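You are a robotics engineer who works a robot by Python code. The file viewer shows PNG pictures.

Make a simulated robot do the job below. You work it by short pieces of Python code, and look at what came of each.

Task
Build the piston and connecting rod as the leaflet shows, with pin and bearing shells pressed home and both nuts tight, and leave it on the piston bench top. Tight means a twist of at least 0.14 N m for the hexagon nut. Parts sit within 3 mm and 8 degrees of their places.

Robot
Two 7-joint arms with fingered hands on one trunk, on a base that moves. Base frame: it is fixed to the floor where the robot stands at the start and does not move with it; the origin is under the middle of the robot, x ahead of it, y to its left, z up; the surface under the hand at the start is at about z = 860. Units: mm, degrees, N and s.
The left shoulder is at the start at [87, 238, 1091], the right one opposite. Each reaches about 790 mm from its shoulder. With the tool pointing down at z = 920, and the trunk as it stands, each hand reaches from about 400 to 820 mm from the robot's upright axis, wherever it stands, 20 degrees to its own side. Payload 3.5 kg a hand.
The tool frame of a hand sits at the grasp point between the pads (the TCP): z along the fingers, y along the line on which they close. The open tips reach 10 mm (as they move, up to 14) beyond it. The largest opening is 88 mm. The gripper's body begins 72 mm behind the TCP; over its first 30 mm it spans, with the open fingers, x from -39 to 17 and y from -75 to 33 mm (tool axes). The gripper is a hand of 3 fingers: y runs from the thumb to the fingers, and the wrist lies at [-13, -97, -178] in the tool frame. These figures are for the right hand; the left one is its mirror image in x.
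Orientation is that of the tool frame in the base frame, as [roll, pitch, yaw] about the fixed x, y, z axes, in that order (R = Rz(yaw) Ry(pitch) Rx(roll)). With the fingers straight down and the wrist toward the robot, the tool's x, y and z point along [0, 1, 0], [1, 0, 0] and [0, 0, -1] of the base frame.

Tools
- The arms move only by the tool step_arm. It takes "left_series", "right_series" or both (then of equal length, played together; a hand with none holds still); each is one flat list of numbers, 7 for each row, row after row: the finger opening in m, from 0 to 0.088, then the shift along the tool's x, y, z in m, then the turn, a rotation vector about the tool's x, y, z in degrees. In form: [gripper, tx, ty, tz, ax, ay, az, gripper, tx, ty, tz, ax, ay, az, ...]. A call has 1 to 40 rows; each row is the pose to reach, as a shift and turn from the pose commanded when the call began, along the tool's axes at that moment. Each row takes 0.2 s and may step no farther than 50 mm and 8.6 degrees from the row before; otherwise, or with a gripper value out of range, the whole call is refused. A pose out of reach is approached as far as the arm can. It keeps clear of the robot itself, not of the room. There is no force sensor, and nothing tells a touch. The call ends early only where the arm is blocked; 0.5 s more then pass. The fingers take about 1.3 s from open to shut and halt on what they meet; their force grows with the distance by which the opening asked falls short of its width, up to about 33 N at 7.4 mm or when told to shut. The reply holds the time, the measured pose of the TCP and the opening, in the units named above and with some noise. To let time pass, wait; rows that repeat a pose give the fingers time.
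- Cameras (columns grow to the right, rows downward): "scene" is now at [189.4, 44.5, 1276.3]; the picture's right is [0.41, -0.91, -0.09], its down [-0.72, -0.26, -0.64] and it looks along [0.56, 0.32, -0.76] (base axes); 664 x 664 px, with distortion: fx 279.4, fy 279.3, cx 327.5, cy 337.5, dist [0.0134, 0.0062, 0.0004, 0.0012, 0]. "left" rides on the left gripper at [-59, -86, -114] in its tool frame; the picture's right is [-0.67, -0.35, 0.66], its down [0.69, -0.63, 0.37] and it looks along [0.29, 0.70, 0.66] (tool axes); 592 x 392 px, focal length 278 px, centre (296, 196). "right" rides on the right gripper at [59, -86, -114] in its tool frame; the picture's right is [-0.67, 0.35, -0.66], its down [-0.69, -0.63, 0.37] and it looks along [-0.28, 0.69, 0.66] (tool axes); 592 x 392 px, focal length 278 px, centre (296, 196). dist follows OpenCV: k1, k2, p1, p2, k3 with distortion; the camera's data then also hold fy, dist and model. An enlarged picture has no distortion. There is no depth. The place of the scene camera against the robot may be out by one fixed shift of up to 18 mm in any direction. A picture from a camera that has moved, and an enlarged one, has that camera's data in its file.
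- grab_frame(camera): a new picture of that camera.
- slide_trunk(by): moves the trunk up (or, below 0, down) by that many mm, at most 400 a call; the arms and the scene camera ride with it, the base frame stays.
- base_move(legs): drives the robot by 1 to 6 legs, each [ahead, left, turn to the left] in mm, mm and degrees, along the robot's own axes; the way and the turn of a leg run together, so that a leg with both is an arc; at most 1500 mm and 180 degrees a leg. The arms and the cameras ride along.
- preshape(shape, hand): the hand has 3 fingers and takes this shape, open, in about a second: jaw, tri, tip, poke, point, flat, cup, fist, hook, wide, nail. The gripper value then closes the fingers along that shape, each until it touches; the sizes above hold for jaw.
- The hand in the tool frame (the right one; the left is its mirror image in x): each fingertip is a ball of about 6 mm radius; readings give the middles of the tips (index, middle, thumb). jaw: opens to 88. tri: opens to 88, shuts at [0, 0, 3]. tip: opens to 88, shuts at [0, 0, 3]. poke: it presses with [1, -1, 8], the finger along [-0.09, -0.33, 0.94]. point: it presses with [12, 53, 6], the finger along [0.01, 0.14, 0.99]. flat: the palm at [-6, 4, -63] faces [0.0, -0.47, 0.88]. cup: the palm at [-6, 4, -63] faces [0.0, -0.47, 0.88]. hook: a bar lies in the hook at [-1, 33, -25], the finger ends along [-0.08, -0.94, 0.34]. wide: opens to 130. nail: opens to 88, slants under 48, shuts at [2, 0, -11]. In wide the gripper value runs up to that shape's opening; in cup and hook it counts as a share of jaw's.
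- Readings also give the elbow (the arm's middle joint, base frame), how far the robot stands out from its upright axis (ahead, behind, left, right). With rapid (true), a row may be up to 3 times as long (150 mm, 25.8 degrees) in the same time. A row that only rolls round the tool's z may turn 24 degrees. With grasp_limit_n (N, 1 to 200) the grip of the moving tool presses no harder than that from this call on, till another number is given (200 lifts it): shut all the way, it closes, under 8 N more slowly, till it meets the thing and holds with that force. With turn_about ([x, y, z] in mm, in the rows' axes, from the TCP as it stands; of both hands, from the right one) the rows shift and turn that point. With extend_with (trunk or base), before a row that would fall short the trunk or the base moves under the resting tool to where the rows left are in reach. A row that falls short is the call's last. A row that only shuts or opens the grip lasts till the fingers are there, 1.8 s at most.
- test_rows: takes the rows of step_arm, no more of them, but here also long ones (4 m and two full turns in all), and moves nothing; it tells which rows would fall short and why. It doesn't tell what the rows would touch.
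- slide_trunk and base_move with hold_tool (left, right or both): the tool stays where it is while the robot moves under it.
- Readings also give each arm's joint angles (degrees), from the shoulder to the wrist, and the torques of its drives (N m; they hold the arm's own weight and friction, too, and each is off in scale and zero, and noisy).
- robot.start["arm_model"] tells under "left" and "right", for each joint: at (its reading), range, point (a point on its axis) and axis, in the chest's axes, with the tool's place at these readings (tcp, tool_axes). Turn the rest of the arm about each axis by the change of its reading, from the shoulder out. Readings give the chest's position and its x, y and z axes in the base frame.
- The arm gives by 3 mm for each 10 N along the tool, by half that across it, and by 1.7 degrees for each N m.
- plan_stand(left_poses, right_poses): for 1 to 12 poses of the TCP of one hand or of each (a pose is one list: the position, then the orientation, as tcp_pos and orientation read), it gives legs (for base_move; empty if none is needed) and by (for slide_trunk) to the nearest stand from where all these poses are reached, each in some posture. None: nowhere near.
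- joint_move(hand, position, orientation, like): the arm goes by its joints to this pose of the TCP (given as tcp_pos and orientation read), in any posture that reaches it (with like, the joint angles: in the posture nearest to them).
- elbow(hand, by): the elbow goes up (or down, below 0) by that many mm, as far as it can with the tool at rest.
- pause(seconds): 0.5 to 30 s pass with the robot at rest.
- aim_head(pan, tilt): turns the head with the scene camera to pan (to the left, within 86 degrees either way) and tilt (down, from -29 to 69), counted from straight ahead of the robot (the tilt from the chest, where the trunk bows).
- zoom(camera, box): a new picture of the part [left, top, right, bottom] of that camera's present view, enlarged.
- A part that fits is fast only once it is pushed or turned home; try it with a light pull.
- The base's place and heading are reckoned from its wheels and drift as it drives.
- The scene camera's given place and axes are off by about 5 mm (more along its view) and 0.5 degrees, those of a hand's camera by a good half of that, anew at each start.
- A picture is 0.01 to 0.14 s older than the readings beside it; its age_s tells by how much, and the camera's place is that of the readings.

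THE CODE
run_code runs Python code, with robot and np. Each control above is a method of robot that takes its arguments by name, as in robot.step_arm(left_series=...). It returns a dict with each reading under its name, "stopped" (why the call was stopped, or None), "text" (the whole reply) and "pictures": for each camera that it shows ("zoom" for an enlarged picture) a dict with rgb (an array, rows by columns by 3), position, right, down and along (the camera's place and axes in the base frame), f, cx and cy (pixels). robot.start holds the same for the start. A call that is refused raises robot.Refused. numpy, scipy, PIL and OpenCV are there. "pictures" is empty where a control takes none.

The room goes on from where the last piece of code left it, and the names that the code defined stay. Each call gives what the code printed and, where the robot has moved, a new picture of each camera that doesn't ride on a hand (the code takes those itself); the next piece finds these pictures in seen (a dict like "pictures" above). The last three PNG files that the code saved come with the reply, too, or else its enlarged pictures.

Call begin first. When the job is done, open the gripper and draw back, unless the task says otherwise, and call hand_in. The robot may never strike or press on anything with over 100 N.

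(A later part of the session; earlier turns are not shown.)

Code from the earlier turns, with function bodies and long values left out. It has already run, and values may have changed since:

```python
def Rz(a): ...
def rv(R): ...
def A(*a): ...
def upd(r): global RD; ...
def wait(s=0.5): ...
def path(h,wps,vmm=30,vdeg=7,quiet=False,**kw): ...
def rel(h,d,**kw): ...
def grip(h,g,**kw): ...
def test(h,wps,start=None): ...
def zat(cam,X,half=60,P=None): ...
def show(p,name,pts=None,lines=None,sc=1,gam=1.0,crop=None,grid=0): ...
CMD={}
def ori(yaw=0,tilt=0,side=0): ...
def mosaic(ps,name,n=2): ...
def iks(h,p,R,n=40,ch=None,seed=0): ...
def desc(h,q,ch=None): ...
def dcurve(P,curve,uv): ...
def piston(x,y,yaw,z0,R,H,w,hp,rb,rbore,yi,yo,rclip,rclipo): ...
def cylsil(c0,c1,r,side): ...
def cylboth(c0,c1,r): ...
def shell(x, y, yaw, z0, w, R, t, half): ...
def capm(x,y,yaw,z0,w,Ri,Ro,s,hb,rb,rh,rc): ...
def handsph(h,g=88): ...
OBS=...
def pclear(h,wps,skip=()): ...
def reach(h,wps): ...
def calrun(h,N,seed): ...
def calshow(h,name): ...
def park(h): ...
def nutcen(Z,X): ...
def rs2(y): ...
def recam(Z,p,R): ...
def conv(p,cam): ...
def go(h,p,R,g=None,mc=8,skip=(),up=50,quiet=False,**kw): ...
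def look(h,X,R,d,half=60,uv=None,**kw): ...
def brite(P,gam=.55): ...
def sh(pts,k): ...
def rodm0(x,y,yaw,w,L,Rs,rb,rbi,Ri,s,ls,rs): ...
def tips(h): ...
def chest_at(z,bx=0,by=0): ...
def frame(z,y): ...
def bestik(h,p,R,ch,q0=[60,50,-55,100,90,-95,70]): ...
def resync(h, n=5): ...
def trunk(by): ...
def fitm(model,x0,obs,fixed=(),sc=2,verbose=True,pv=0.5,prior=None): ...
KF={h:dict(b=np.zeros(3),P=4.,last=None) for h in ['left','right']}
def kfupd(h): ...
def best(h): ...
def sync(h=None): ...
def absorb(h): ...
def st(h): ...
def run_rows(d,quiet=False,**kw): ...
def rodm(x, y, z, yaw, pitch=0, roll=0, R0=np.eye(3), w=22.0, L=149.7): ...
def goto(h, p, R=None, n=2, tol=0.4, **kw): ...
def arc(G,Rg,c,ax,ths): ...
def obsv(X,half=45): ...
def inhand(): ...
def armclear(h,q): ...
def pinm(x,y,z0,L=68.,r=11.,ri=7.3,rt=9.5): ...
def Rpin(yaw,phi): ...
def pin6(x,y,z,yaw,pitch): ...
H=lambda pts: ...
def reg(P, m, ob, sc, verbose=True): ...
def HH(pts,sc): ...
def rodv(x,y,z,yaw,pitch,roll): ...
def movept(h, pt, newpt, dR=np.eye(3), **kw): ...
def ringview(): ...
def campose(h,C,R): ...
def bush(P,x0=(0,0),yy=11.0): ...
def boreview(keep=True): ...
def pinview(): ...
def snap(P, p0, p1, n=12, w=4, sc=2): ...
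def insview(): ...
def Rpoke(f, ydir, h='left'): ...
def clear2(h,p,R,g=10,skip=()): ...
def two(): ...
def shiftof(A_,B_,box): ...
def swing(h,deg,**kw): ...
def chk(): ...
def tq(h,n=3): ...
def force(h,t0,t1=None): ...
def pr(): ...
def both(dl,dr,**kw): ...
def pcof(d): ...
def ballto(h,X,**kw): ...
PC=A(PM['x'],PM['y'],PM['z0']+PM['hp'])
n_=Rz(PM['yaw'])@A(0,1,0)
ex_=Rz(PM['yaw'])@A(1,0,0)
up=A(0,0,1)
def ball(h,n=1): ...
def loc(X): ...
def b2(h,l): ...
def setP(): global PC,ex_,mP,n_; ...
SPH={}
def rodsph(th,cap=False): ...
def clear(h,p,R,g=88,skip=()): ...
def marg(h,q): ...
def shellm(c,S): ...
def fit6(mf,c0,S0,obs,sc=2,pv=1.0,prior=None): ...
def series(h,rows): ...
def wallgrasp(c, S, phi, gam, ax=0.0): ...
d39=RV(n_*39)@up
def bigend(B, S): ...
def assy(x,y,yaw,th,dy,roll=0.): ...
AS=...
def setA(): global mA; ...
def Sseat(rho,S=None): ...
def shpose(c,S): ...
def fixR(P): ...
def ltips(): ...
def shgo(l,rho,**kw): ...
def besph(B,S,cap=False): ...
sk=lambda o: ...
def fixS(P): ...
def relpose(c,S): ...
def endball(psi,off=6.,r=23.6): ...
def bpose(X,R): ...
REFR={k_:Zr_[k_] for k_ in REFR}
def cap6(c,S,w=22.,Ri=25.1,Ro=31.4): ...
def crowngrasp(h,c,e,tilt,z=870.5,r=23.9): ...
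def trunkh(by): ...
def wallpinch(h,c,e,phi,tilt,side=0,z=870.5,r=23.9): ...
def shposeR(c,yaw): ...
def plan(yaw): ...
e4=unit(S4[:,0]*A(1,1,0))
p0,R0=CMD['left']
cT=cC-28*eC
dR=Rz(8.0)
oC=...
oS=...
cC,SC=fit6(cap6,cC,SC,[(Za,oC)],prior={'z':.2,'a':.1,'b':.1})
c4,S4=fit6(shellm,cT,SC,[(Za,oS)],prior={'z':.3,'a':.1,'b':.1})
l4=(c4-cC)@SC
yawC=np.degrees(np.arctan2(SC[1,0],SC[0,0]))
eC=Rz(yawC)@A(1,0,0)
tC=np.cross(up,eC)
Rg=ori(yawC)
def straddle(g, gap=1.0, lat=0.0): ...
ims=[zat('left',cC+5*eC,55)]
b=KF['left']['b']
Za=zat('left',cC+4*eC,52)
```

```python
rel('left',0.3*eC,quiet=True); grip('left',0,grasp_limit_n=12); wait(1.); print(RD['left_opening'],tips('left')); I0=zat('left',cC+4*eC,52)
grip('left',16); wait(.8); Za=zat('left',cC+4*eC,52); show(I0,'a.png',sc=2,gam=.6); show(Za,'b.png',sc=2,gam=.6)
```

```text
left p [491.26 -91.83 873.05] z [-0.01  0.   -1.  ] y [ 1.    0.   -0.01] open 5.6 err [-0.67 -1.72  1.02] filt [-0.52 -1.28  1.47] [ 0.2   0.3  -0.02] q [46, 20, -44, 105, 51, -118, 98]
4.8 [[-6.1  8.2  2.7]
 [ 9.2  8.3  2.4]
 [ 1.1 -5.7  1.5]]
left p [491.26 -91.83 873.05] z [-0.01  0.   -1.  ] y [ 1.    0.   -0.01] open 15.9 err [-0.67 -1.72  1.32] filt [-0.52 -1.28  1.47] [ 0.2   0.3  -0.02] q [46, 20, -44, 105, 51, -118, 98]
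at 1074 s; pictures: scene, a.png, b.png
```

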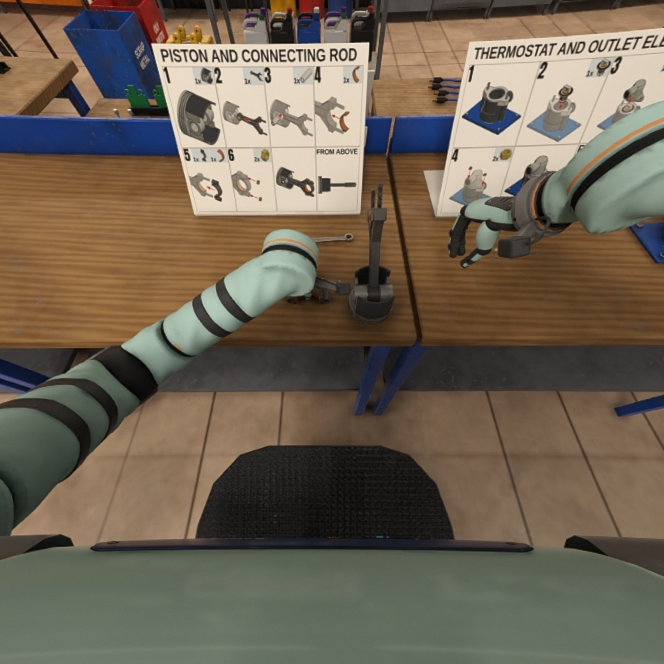

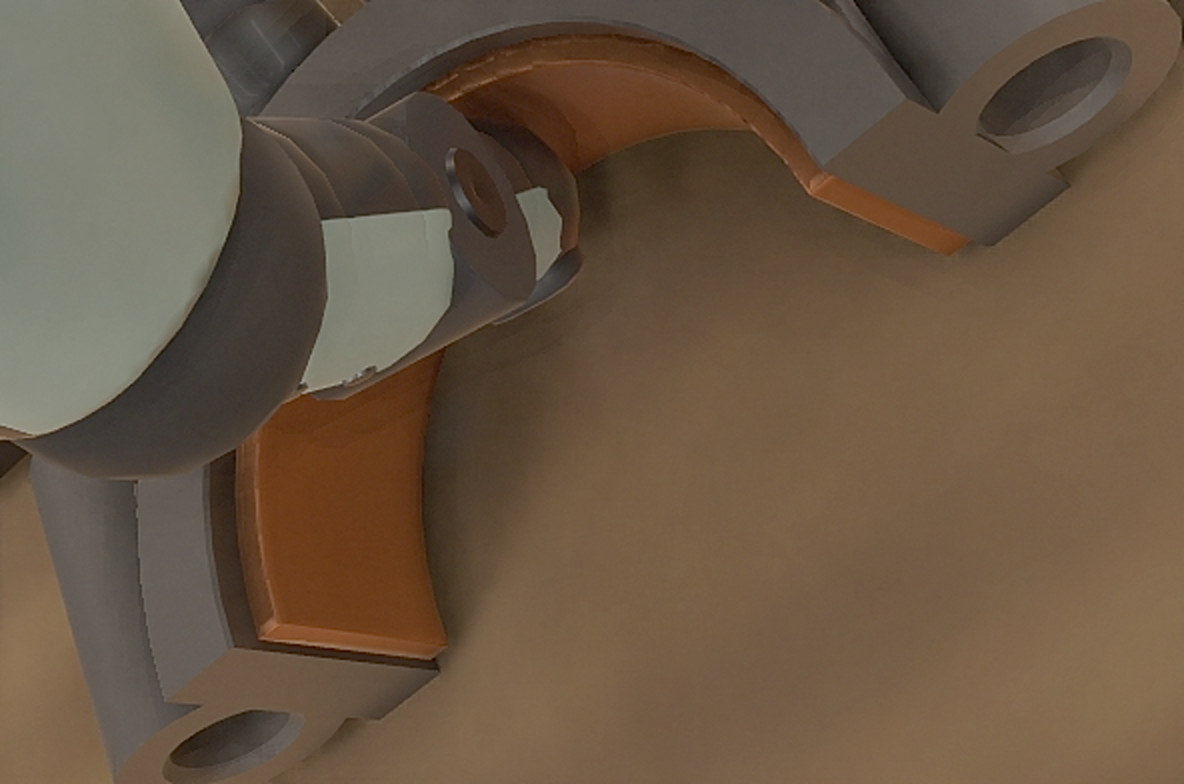

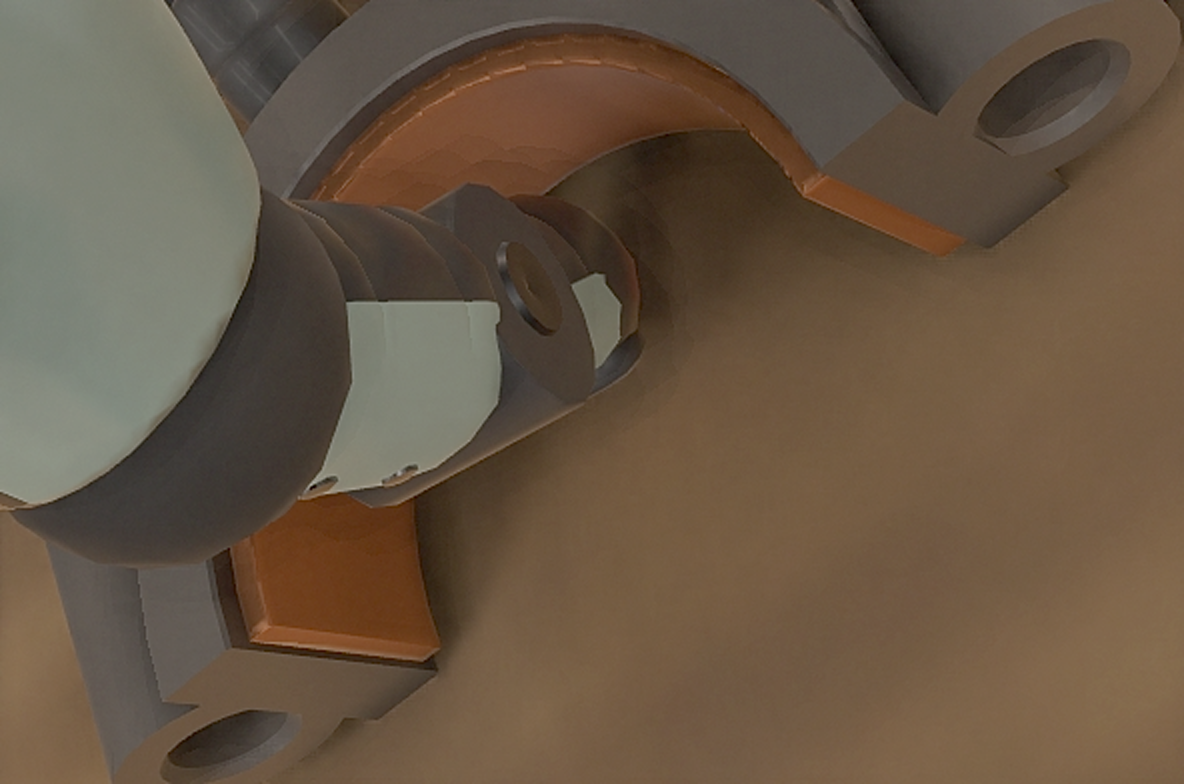

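```python
OBS.pop('sh2',None); OBS['cap']=('cyl',cC[0]+8,cC[1],46,882)
r=upd(robot.elbow(hand='right',by=-280)); wait(.5); sync('right'); print(desc('right',np.array(RD['right_joint angles'])),r['stopped'])
S=mA['S']; Rh39=frame(S[:,1],S[:,0]); pG=mA['c']+86*S[:,2]-5*S[:,1]
w=[(A(480,-340,1000),frame(n_-.5*up,ex_),45),(pG-70*n_+A(0,0,10),Rh39,45)]; print(test('right',w+[(pG,Rh39,45)])[:100],pclear('right',w))
path('right',w); wait(.6); print(desc('right',np.array(RD['right_joint angles'])))
Zr=zat('right',PC+75*d39,125); Zr2=zat('right',PC,50)
show(Zr,'a.png',sc=2,gam=.7); show(Zr2,'b.png',sc=2,gam=.7)
```

```text
q [39, 56, -15, 130, 93, -112, 72] mg 14 elbow [214, -590, 1044] wrist [355, -387, 1190] None
every row is in reach
right fingertips at the last pose, as now bent (base frame): [[538.0, 114.0, 9 (49.4, 'piston')
right p [ 514.76 -287.44  976.04] z [ 0.01  1.   -0.02] y [ 0.78 -0.02 -0.63] open 43.2 err [-0.39  3.34  0.61] filt [-0.35  3.04  0.56] [ 0.12 -0.21 -0.09] q [23, 30, 1, 102, 102, -80, 100]
q [23, 30, 1, 102, 102, -80, 100] mg 42 elbow [163, -506, 926] wrist [427, -464, 1032]
at 1082 s; pictures: scene, a.png, b.png
```

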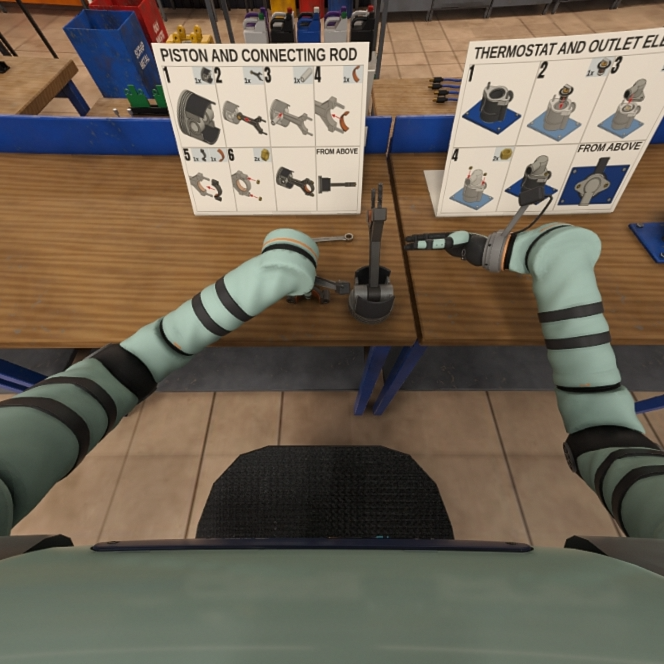

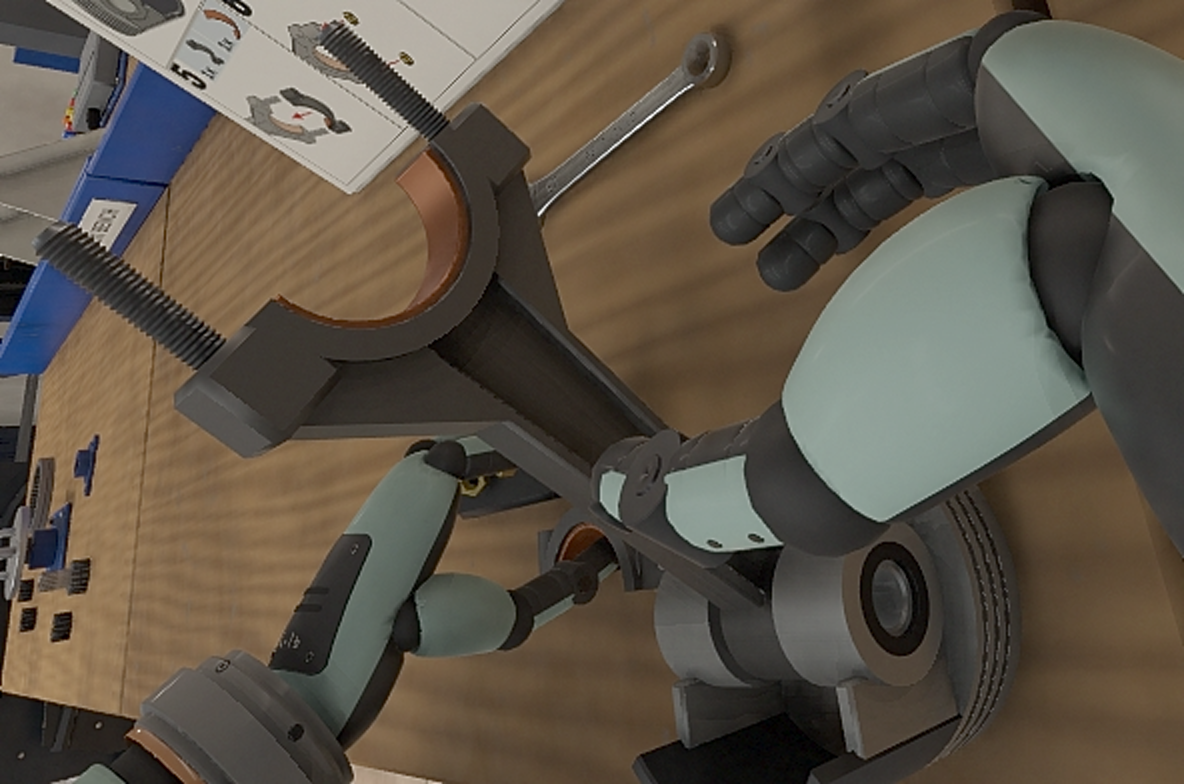

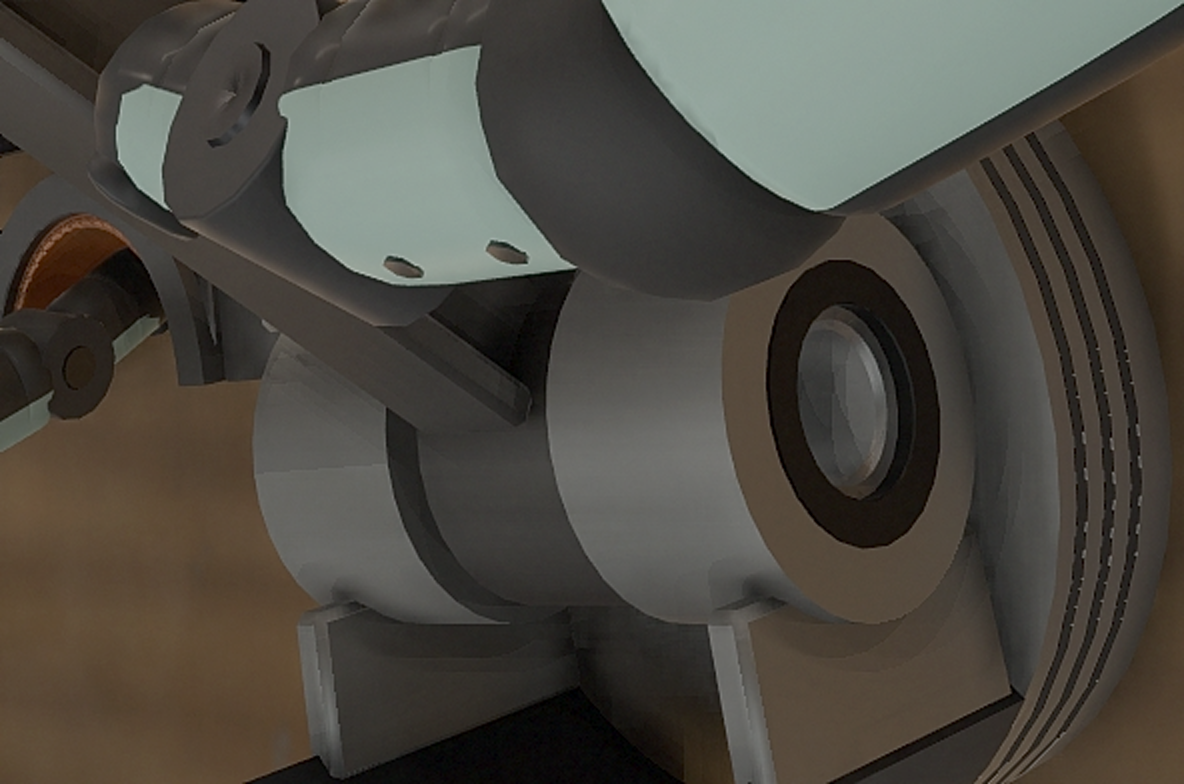

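```python
oa=[('cnR',[(273,298)]),('cfR',[(430,139)]),('cfL',[(396,179)]),('biR',[(330,327),(400,322),(452,288),(472,225),(460,178)]),('boR',[(400,355),(470,308),(498,230)]),('Tn',[(50,239)]),('Tf',[(329,32)])]
ob=[('Ro',[(722,380),(745,510),(810,605),(875,624),(950,570),(976,440)]),('Ri',[(547,400),(578,540),(650,618)]),('Li',[(386,440),(420,545),(470,610)]),('Lo',[(253,440),(290,570)])]
AS=fitm(assy,AS,[(Zr,n,p) for n,p in oa]+[(Zr2,n,p) for n,p in ob],sc=2,prior={'dy':1,'roll':1}); setA()
S=mA['S']; Rh39=frame(S[:,1],S[:,0]); pG=mA['c']+85*S[:,2]-4.5*S[:,1]; print(pG)
r=upd(robot.elbow(hand='right',by=50)); wait(.5); sync('right')
path('right',[(pG-35*S[:,1],Rh39,42)],vmm=12); wait(.5); path('right',[(pG-KF['right']['b'],Rh39,42)],vmm=12); wait(.6); st('right')
show(zat('right',pG,55),'b.png',sc=1.5,gam=.7); show(zat('scene',pG,55),'c.png',sc=1.2,gam=.7)
```

```text
x=459.34(0.09), y=-217.21(0.07), yaw=-0.76(0.17), th=39.48(0.07), dy=0.52(0.65), roll=-2.44(0.31)
rms [('cnR', 0.7), ('cfR', 1.12), ('cfL', 0.47), ('biR', 0.41), ('boR', 0.43), ('Tn', 1.09), ('Tf', 0.27), ('Ro', 0.61), ('Ri', 0.6), ('Li', 0.88), ('Lo', 0.91)] views []
[ 513.36 -219.12  964.51]
right p [ 513.01 -255.42  964.85] z [ 0.01  1.   -0.04] y [ 0.77 -0.04 -0.64] open 41.7 err [ 0.16 -1.74 -1.5 ] filt [ 0.12 -1.34 -1.15] [0.08 0.16 0.01] q [26, 43, -17, 105, 98, -56, 100]
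right p [ 512.91 -218.9   964.61] z [ 0.01  1.   -0.04] y [ 0.77 -0.04 -0.64] open 41.7 err [-0.7  -0.94 -0.96] filt [-0.32 -1.12 -1.05] [0.08 0.16 0.01] q [28, 40, -21, 106, 91, -55, 106]
right p [ 512.91 -218.9   964.61] z [ 0.01  1.   -0.04] y [ 0.77 -0.04 -0.64] open 41.7 err [-0.7  -0.94 -0.96] filt [-0.32 -1.12 -1.05] [0.08 0.16 0.01] q [28, 40, -21, 106, 91, -55, 106]
at 1088 s; pictures: scene, b.png, c.png
```

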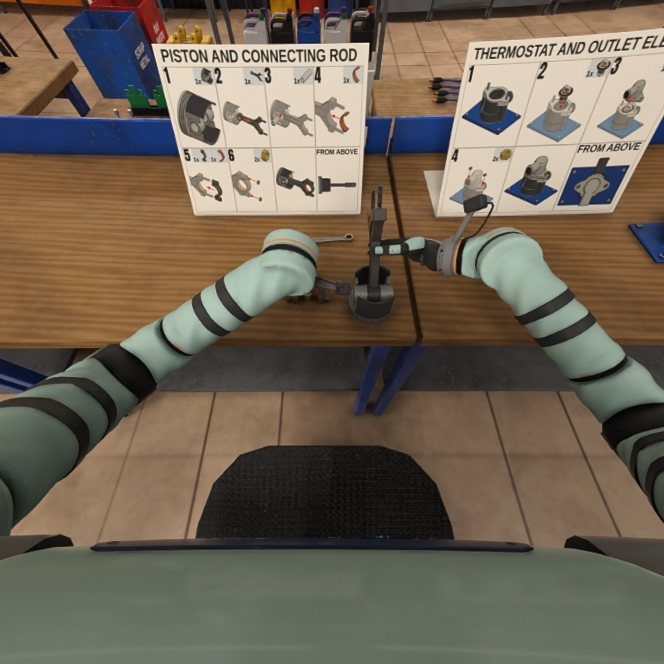

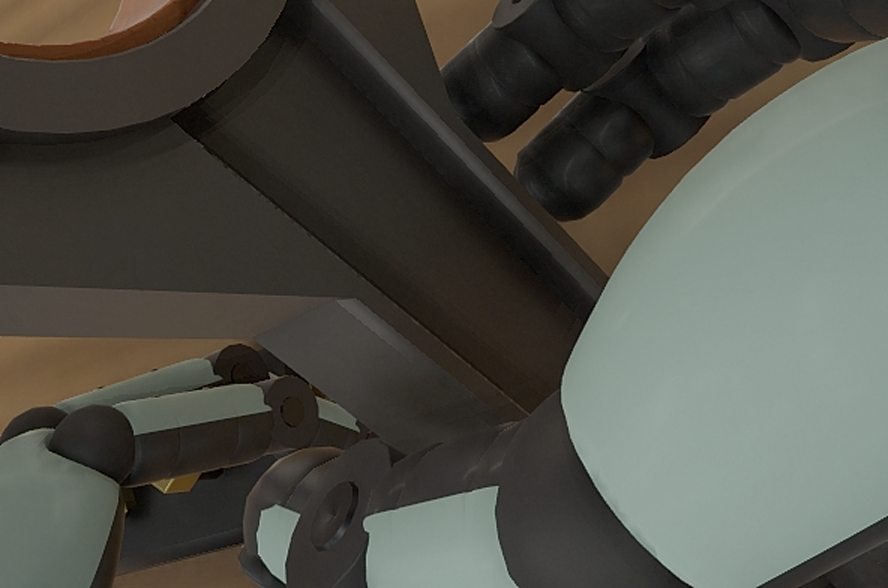

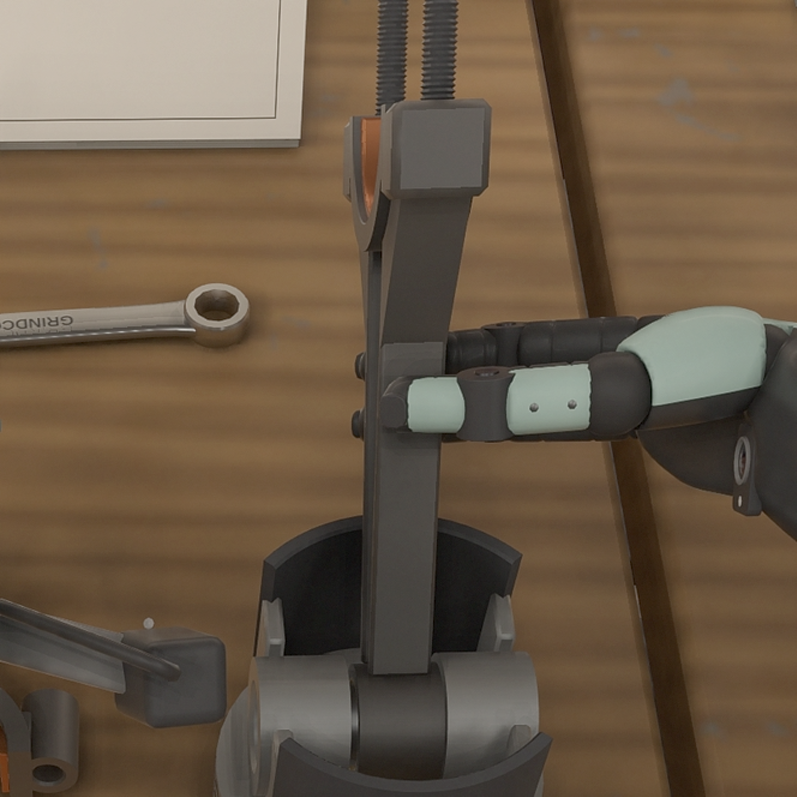

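```python
rel('right',-2*n_,quiet=True)
grip('right',32,grasp_limit_n=14); grip('right',0,grasp_limit_n=14); wait(.5); print(RD['right_opening'],tips('right'))
swing('right',-40.3); wait(.6); AS['th']=0.; AS['roll']=0.; setA()
Zb=zat('right',mA['B']+5*up,75); show(Zb,'a.png',sc=2,gam=.7)
# cap: plan
p,R=best('left'); Za=zat('left',cC+4*eC,52)
oC=[('ti0',[(820,169)]),('bi0',[(987,249)]),('ti1',[(232,647)]),('bi1',[(438,671)]),('ti',[(212,560),(330,145),(430,55),(560,18),(690,42)])]
show(Za,'b.png',sc=2,gam=.6)
Bq=mA['B']; Rc=frame(-n_,up)
print([desc('left',q) for q in iks('left',Bq+A(0,3,30),Rc)[:4]])
for nm,w in {'a':[(CMD['left'][0]+A(0,0,40),None,None),(A(480,-60,1000),frame(A(0,-.7,-.7),A(.7,-.5,.5)),None),(Bq+A(0,70,75),Rc,None),(Bq+A(0,3,75),Rc,None),(Bq+A(0,3,28),Rc,None)],
 'b':[(CMD['left'][0]+A(0,0,40),None,None),(A(480,-60,980),ori(-70),None),(Bq+A(0,70,75),Rc,None),(Bq+A(0,3,75),Rc,None),(Bq+A(0,3,28),Rc,None)]}.items():
    print(nm,test('left',w)[:200])
```

```text
right p [ 513.02 -221.42  964.89] z [ 0.01  1.   -0.04] y [ 0.77 -0.04 -0.64] open 32.6 err [ 0.13 -2.34 -0.36] filt [-0.19 -1.64 -0.77] [0.08 0.16 0.01] q [28, 41, -21, 106, 91, -55, 106]
right p [ 513.02 -221.42  964.89] z [ 0.01  1.   -0.04] y [ 0.77 -0.04 -0.64] open 21.6 err [ 0.21 -2.45 -0.56] filt [-0.19 -1.64 -0.77] [0.08 0.16 0.01] q [28, 41, -21, 106, 91, -55, 106]
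20.7 [[  4.5  16.3   3.4]
 [ -8.9  16.9   3.5]
 [ -0.4 -17.3   2.3]]
right p [ 457.91 -220.93  985.64] z [ 0.04  1.   -0.03] y [ 1.   -0.04  0.02] open 22.1 err [-0.1  -1.95  1.25] filt [-0.12 -1.88  0.8 ] [ 0.11 -0.14 -0.07] q [11, 32, -14, 116, 92, -33, 49]
['q [70, 34, -80, 83, 29, 70, 10] mg 57 elbow [335, 198, 1075] wrist [474, -36, 982]', 'q [65, 33, -72, 83, 22, 65, 16] mg 56 elbow [324, 199, 1051] wrist [474, -36, 982]', 'q [64, 33, -71, 83, 21, 64, 17] mg 56 elbow [323, 199, 1049] wrist [474, -36, 982]', 'q [63, 32, -69, 83, 19, 63, 19] mg 55 elbow [320, 198, 1042] wrist [474, -36, 982]']
a every row is in reach
left fingertips at the last pose, as now bent (base frame): [[468.0, 97.0, 1092.0], [483.0, 99.0, 1092.0], [473.0, 99.0, 1064.0]]
b every row is in reach
left fingertips at the last pose, as now bent (base frame): [[468.0, 97.0, 1092.0], [483.0, 99.0, 1092.0], [473.0, 99.0, 1064.0]]
at 1096 s; pictures: scene, a.png, b.png
```

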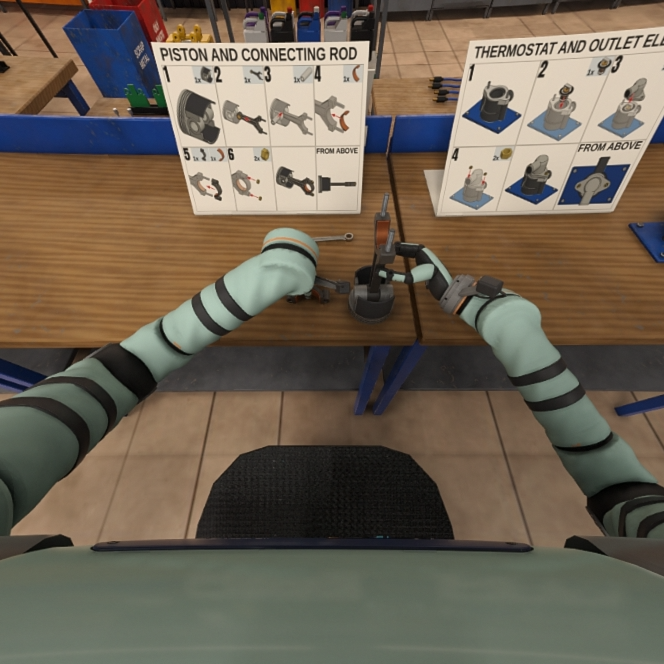

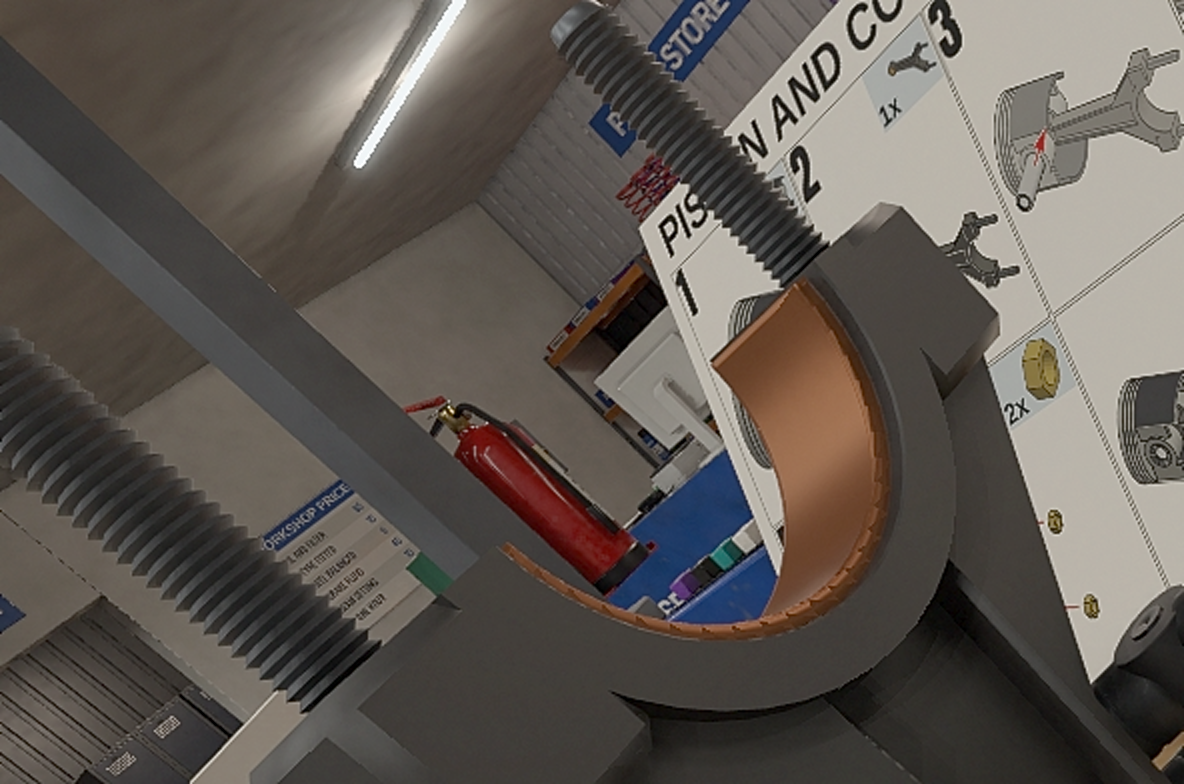

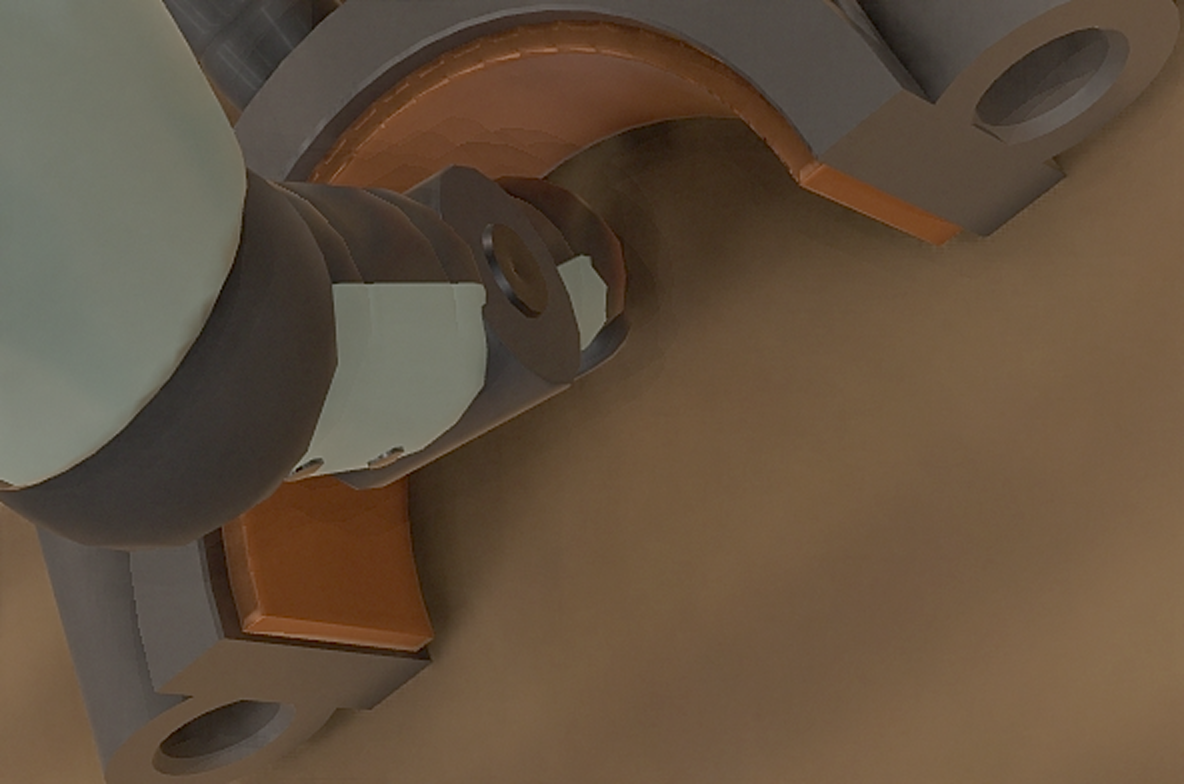

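```python
obB=[('cnR',[(497,547)]),('cfR',[(812,265)]),('cfL',[(712,362)]),('biR',[(600,613),(735,641),(850,595),(898,510),(895,400),(850,312)]),('boR',[(720,710),(845,680),(935,590),(955,470)]),('Tf',[(568,22)])]
B2,SB2=fit6(bigend,mA['B'],mA['S'],[(Zb,obB)],prior={'a':1,'c':1,'z':1}); mb=bigend(B2,SB2); tb,nb,db=SB2.T; SPH['rod']=besph(B2,SB2); print(B2,SB2)
Rc=frame(-nb,db)
w=[(CMD['left'][0]+A(0,0,25),None,None),(A(485,-55,960),frame(A(.35,-.45,-.82),A(.8,-.3,.5)),None),(A(480,-60,1040),frame(A(.3,-.85,-.4),A(.3,-.3,.9)),None),(B2+75*nb+72*db,Rc,None)]
t=test('left',w+[(B2+3*nb+72*db,Rc,None),(B2+3*nb+28*db,Rc,None)]); print(t[:100],pclear('left',w[1:],skip=('cap',))); assert t.startswith('every')
grip('left',0,grasp_limit_n=12); wait(.5); print(tips('left'))
p,R=best('left'); crel=R.T@(cC-p); Srel=R.T@SC; Zc0=zat('left',p+R@A(0,-20,3),56)
path('left',w,vmm=18,vdeg=6); wait(.8); print(tips('left')); OBS.pop('cap',None)
p,R=best('left'); cw=p+R@crel; Za=zat('left',cw+10*db,58); Zs=zat('scene',cw+10*db,55); Zr=zat('right',cw+10*db,55)
show(Za,'a.png',sc=2,gam=.6); show(Zr,'b.png',sc=2,gam=.6); show(Zs,'c.png',sc=1.5,gam=.7)
```

```text
x=-2.29(0.28), y=-0.99(0.32), z=0.09(0.06), a=-1.21(0.24), b=-0.80(0.16), c=0.13(0.25)
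rms [('cnR', 0.09), ('cfR', 0.25), ('cfL', 0.16), ('biR', 0.12), ('boR', 0.09), ('Tf', 0.17)] views []
[ 457.05 -217.68 1048.58] [[ 1.    0.01 -0.01]
 [-0.01  1.    0.02]
 [ 0.01 -0.02  1.  ]]
every row is in reach
left fingertips at the last pose, as now bent (base frame): [[465.0, 96.0, 109 (6.4, 'holder')
left p [491.29 -91.86 873.07] z [-0.01  0.   -1.  ] y [ 1.    0.   -0.01] open 4.4 err [-0.48 -1.24  1.22] filt [-0.48 -1.31  1.49] [ 0.2   0.3  -0.02] q [46, 20, -44, 105, 52, -118, 99]
[[-4.7  6.4  3.4]
 [ 8.7  6.8  3.4]
 [ 0.5 -7.7  2.1]]
left p [ 458.43 -142.73 1120.81] z [-0.01 -1.    0.02] y [-0.02  0.02  1.  ] open 3.5 err [ 2.06 -1.63  1.93] filt [ 1.53 -1.56  1.83] [ 0.01 -0.2   0.02] q [53, 40, -52, 94, 6, 57, 36]
[[-5.8  5.7  2.9]
 [ 9.5  6.7  2.7]
 [ 0.5 -7.7  2.1]]
at 1104 s; pictures: scene, a.png, b.png, c.png
```

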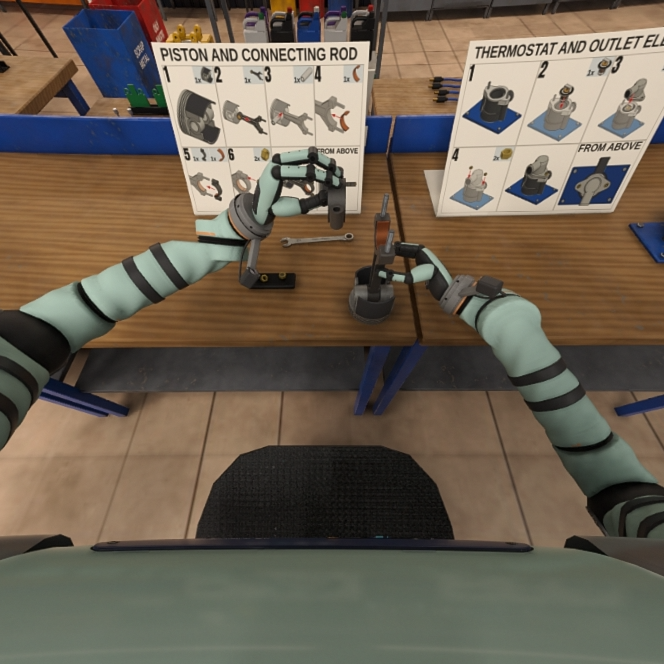

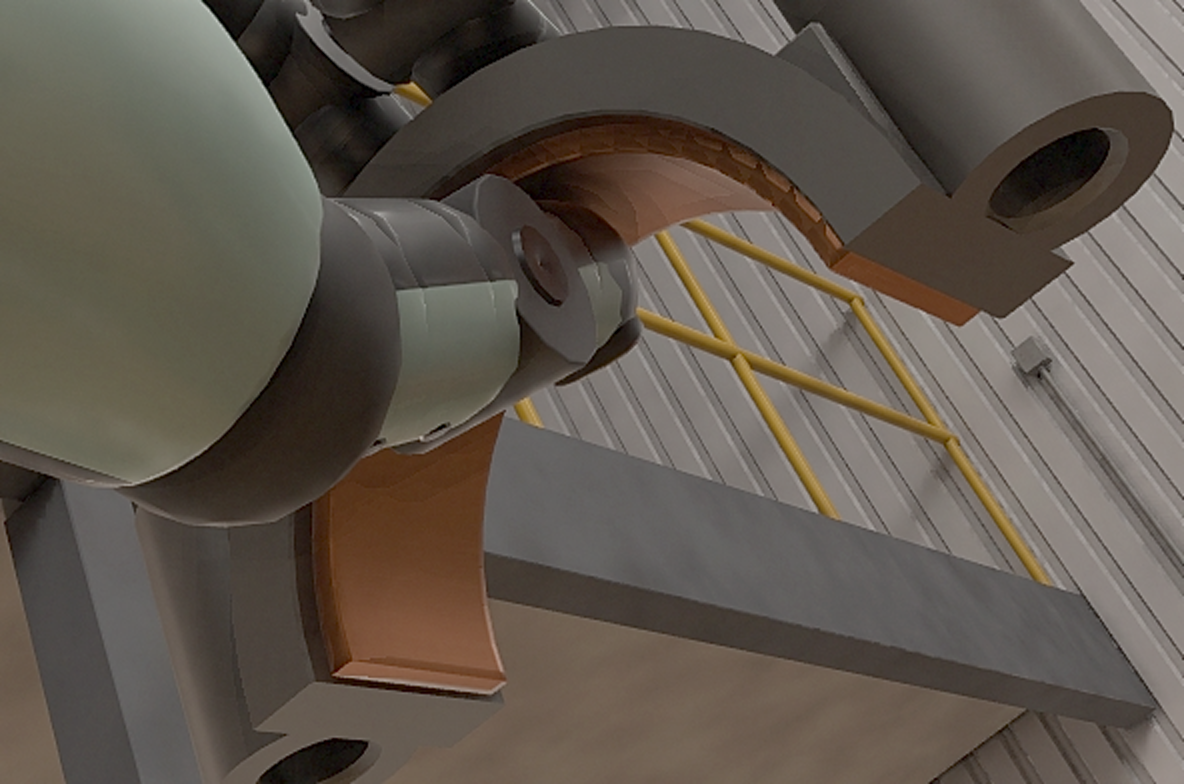

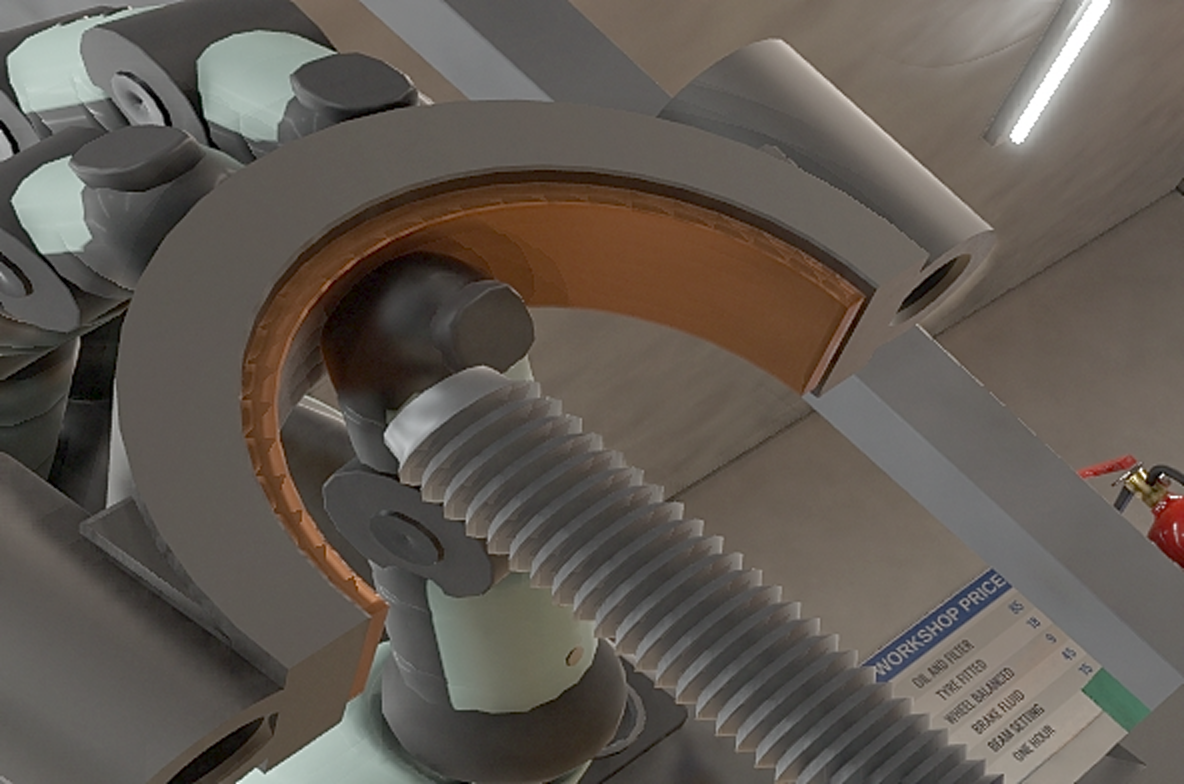

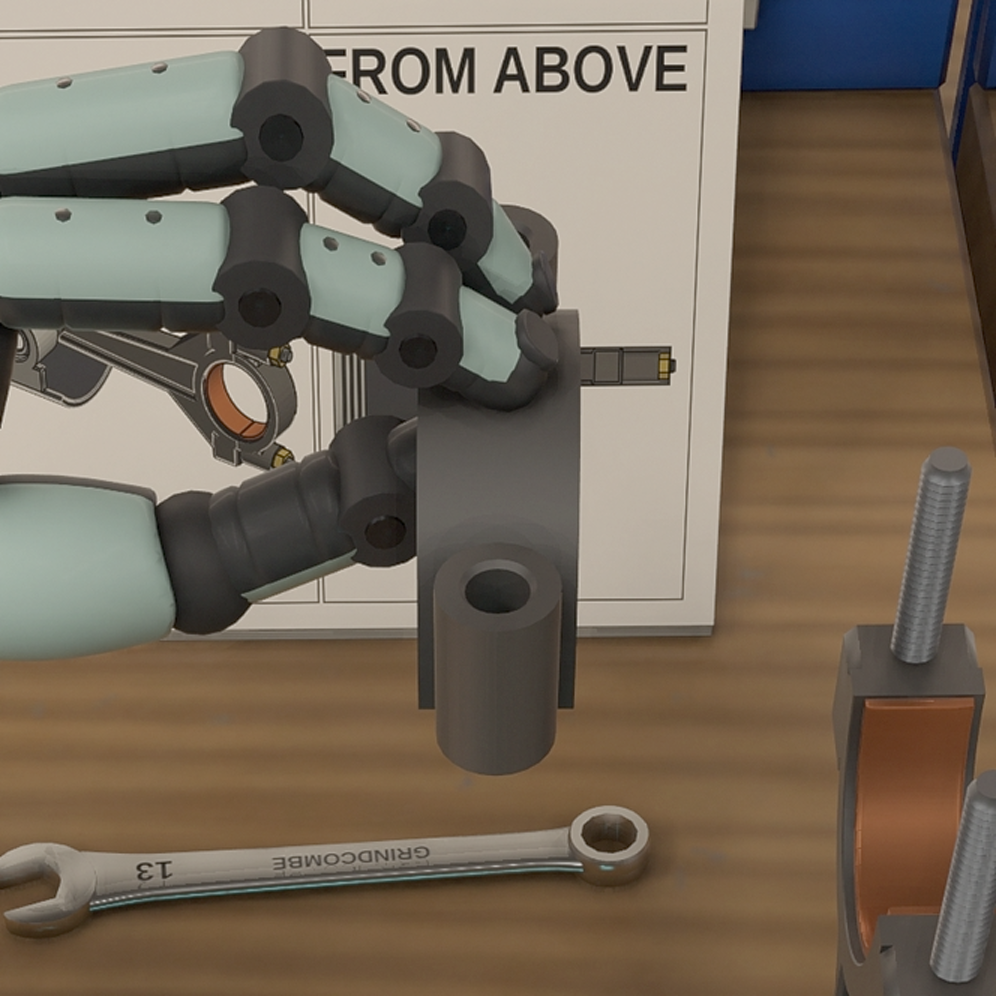

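```python
oCa=[('ti0',[(845,249)]),('to0',[(921,182)]),('bi0',[(1001,319)]),('bo0',[(1075,263)]),('ti1',[(314,680)]),('to1',[(253,730)]),('bi1',[(503,700)]),('ti',[(293,570),(450,172),(540,122),(640,110),(760,158)]),('to',[(230,590),(400,130),(520,50),(650,26),(770,52)]),('F0',[(1172,125),(1130,92),(1040,112),(1130,200)]),('E0',[(1127,140),(1090,127),(988,210),(1020,233),(1090,200)])]
oCr=[('bi0',[(370,614)]),('bo0',[(287,668)]),('bi1',[(877,287)]),('bo1',[(927,255)]),('ti1',[(818,395)]),('bi',[(240,400),(275,280),(400,190),(560,165),(720,195)]),('bo',[(117,370),(160,245),(300,138),(520,100),(720,133)])]
REFR={k_:Zb[k_] for k_ in REFR}
p,R=best('left'); c5,S5=fit6(cap6,p+R@crel,R@Srel,[(Za,oCa)]); c6,S6=fit6(cap6,c5,S5,[(fixR(Zr),oCr)]); c5,S5=fit6(cap6,c5,S5,[(Za,oCa),(fixR(Zr),oCr)],pv=1.5)
ZaR=reg(Za,cap6(c5,S5),oCa,2); ZrR=reg(fixR(Zr),cap6(c5,S5),oCr,2)
c5=c5-(ZrR['position']-REFR['position'])   # right camera's frame rules
offL=ZaR['position']-Za['position']-(ZrR['position']-REFR['position']); crel=R.T@(c5-p-offL); Srel=R.T@S5; print(offL,crel,Srel)
def Scap(): return np.array([SB2[:,2],SB2[:,0],SB2[:,1]]).T
def caprel(c,S):
    Sl=Scap().T@S; m=cap6(c,S); print('cap offset',(c-B2)@SB2,'rot (about d,t,n)',rv(Sl),'holes',(m['f0']-B2)@SB2+A(36,0,0),(m['f1']-B2)@SB2-A(36,0,0))
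caprel(c5,S5)
def capgo(l): R=Scap()@Srel.T; return (B2+SB2@A(*l)-R@crel-offL-KF['left']['b'],R,None)
w=[capgo((0,40,46)),capgo((0,0,46)),capgo((0,0,42))]; print(test('left',w)[:50],pclear('left',w))
path('left',w,vmm=8,vdeg=2); wait(.8)
Za=zat('left',B2+28*db,66); Zr=fixR(zat('right',B2+28*db,72)); Zs=zat('scene',B2+35*db,55)
show(Za,'a.png',sc=2,gam=.6); show(Zr,'b.png',sc=2,gam=.6); show(Zs,'c.png',sc=1.5,gam=.7)
```

```text
x=-1.16(0.08), y=1.58(0.19), z=-0.17(0.12), a=-0.30(0.24), b=0.52(0.25), c=-1.54(0.13)
rms [('ti0', 0.13), ('to0', 0.07), ('bi0', 0.07), ('bo0', 0.17), ('ti1', 0.08), ('to1', 0.14), ('bi1', 0.16), ('ti', 0.1), ('to', 0.06), ('F0', 0.24), ('E0', 0.11)] views []
x=-0.94(0.19), y=-1.44(0.36), z=-0.98(0.14), a=-0.93(0.23), b=0.83(0.29), c=0.28(0.12)
rms [('bi0', 0.09), ('bo0', 0.08), ('bi1', 0.08), ('bo1', 0.15), ('ti1', 0.09), ('bi', 0.13), ('bo', 0.14)] views []
x=-0.70(1.08), y=-1.05(1.14), z=-0.70(1.08), a=-0.27(0.14), b=0.27(0.19), c=-0.02(0.08)
rms [('ti0', 0.17), ('to0', 0.06), ('bi0', 0.09), ('bo0', 0.12), ('ti1', 0.09), ('to1', 0.13), ('bi1', 0.27), ('ti', 0.09), ('to', 0.07), ('F0', 0.23), ('E0', 0.12), ('bi0', 0.09), ('bo0', 0.24), ('bi1', 0.13), ('bo1', 0.18), ('ti1', 0.25), ('bi', 0.16), ('bo', 0.12)] views [[-0.6, -1.2, -0.6], [0.6, 1.2, 0.6]]
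reg left [-0.65 -1.18 -0.6 ] 0.14
reg right [0.59 1.09 0.55] 0.17
[-1.24 -2.27 -1.15] [ -0.11 -26.73   1.59] [[-0.03  1.    0.01]
 [ 1.    0.03  0.01]
 [ 0.01  0.01 -1.  ]]
cap offset [ 0.51 69.79 45.82] rot (about d,t,n) [-0.64  0.56 -1.64] holes [ 0.53 70.2  44.79] [ 0.49 69.38 46.85]
every row is in reach
left fingertips at the last  (35.1, 'rod')
left p [ 456.67 -212.28 1117.71] z [ 0.   -1.    0.02] y [0.01 0.02 1.  ] open 3.6 err [-0.66 -1.6   0.7 ] filt [ 0.26 -1.52  1.11] [ 0.26 -0.16 -0.  ] q [55, 30, -53, 90, 8, 50, 34]
at 1107 s; pictures: scene, a.png, b.png, c.png
```

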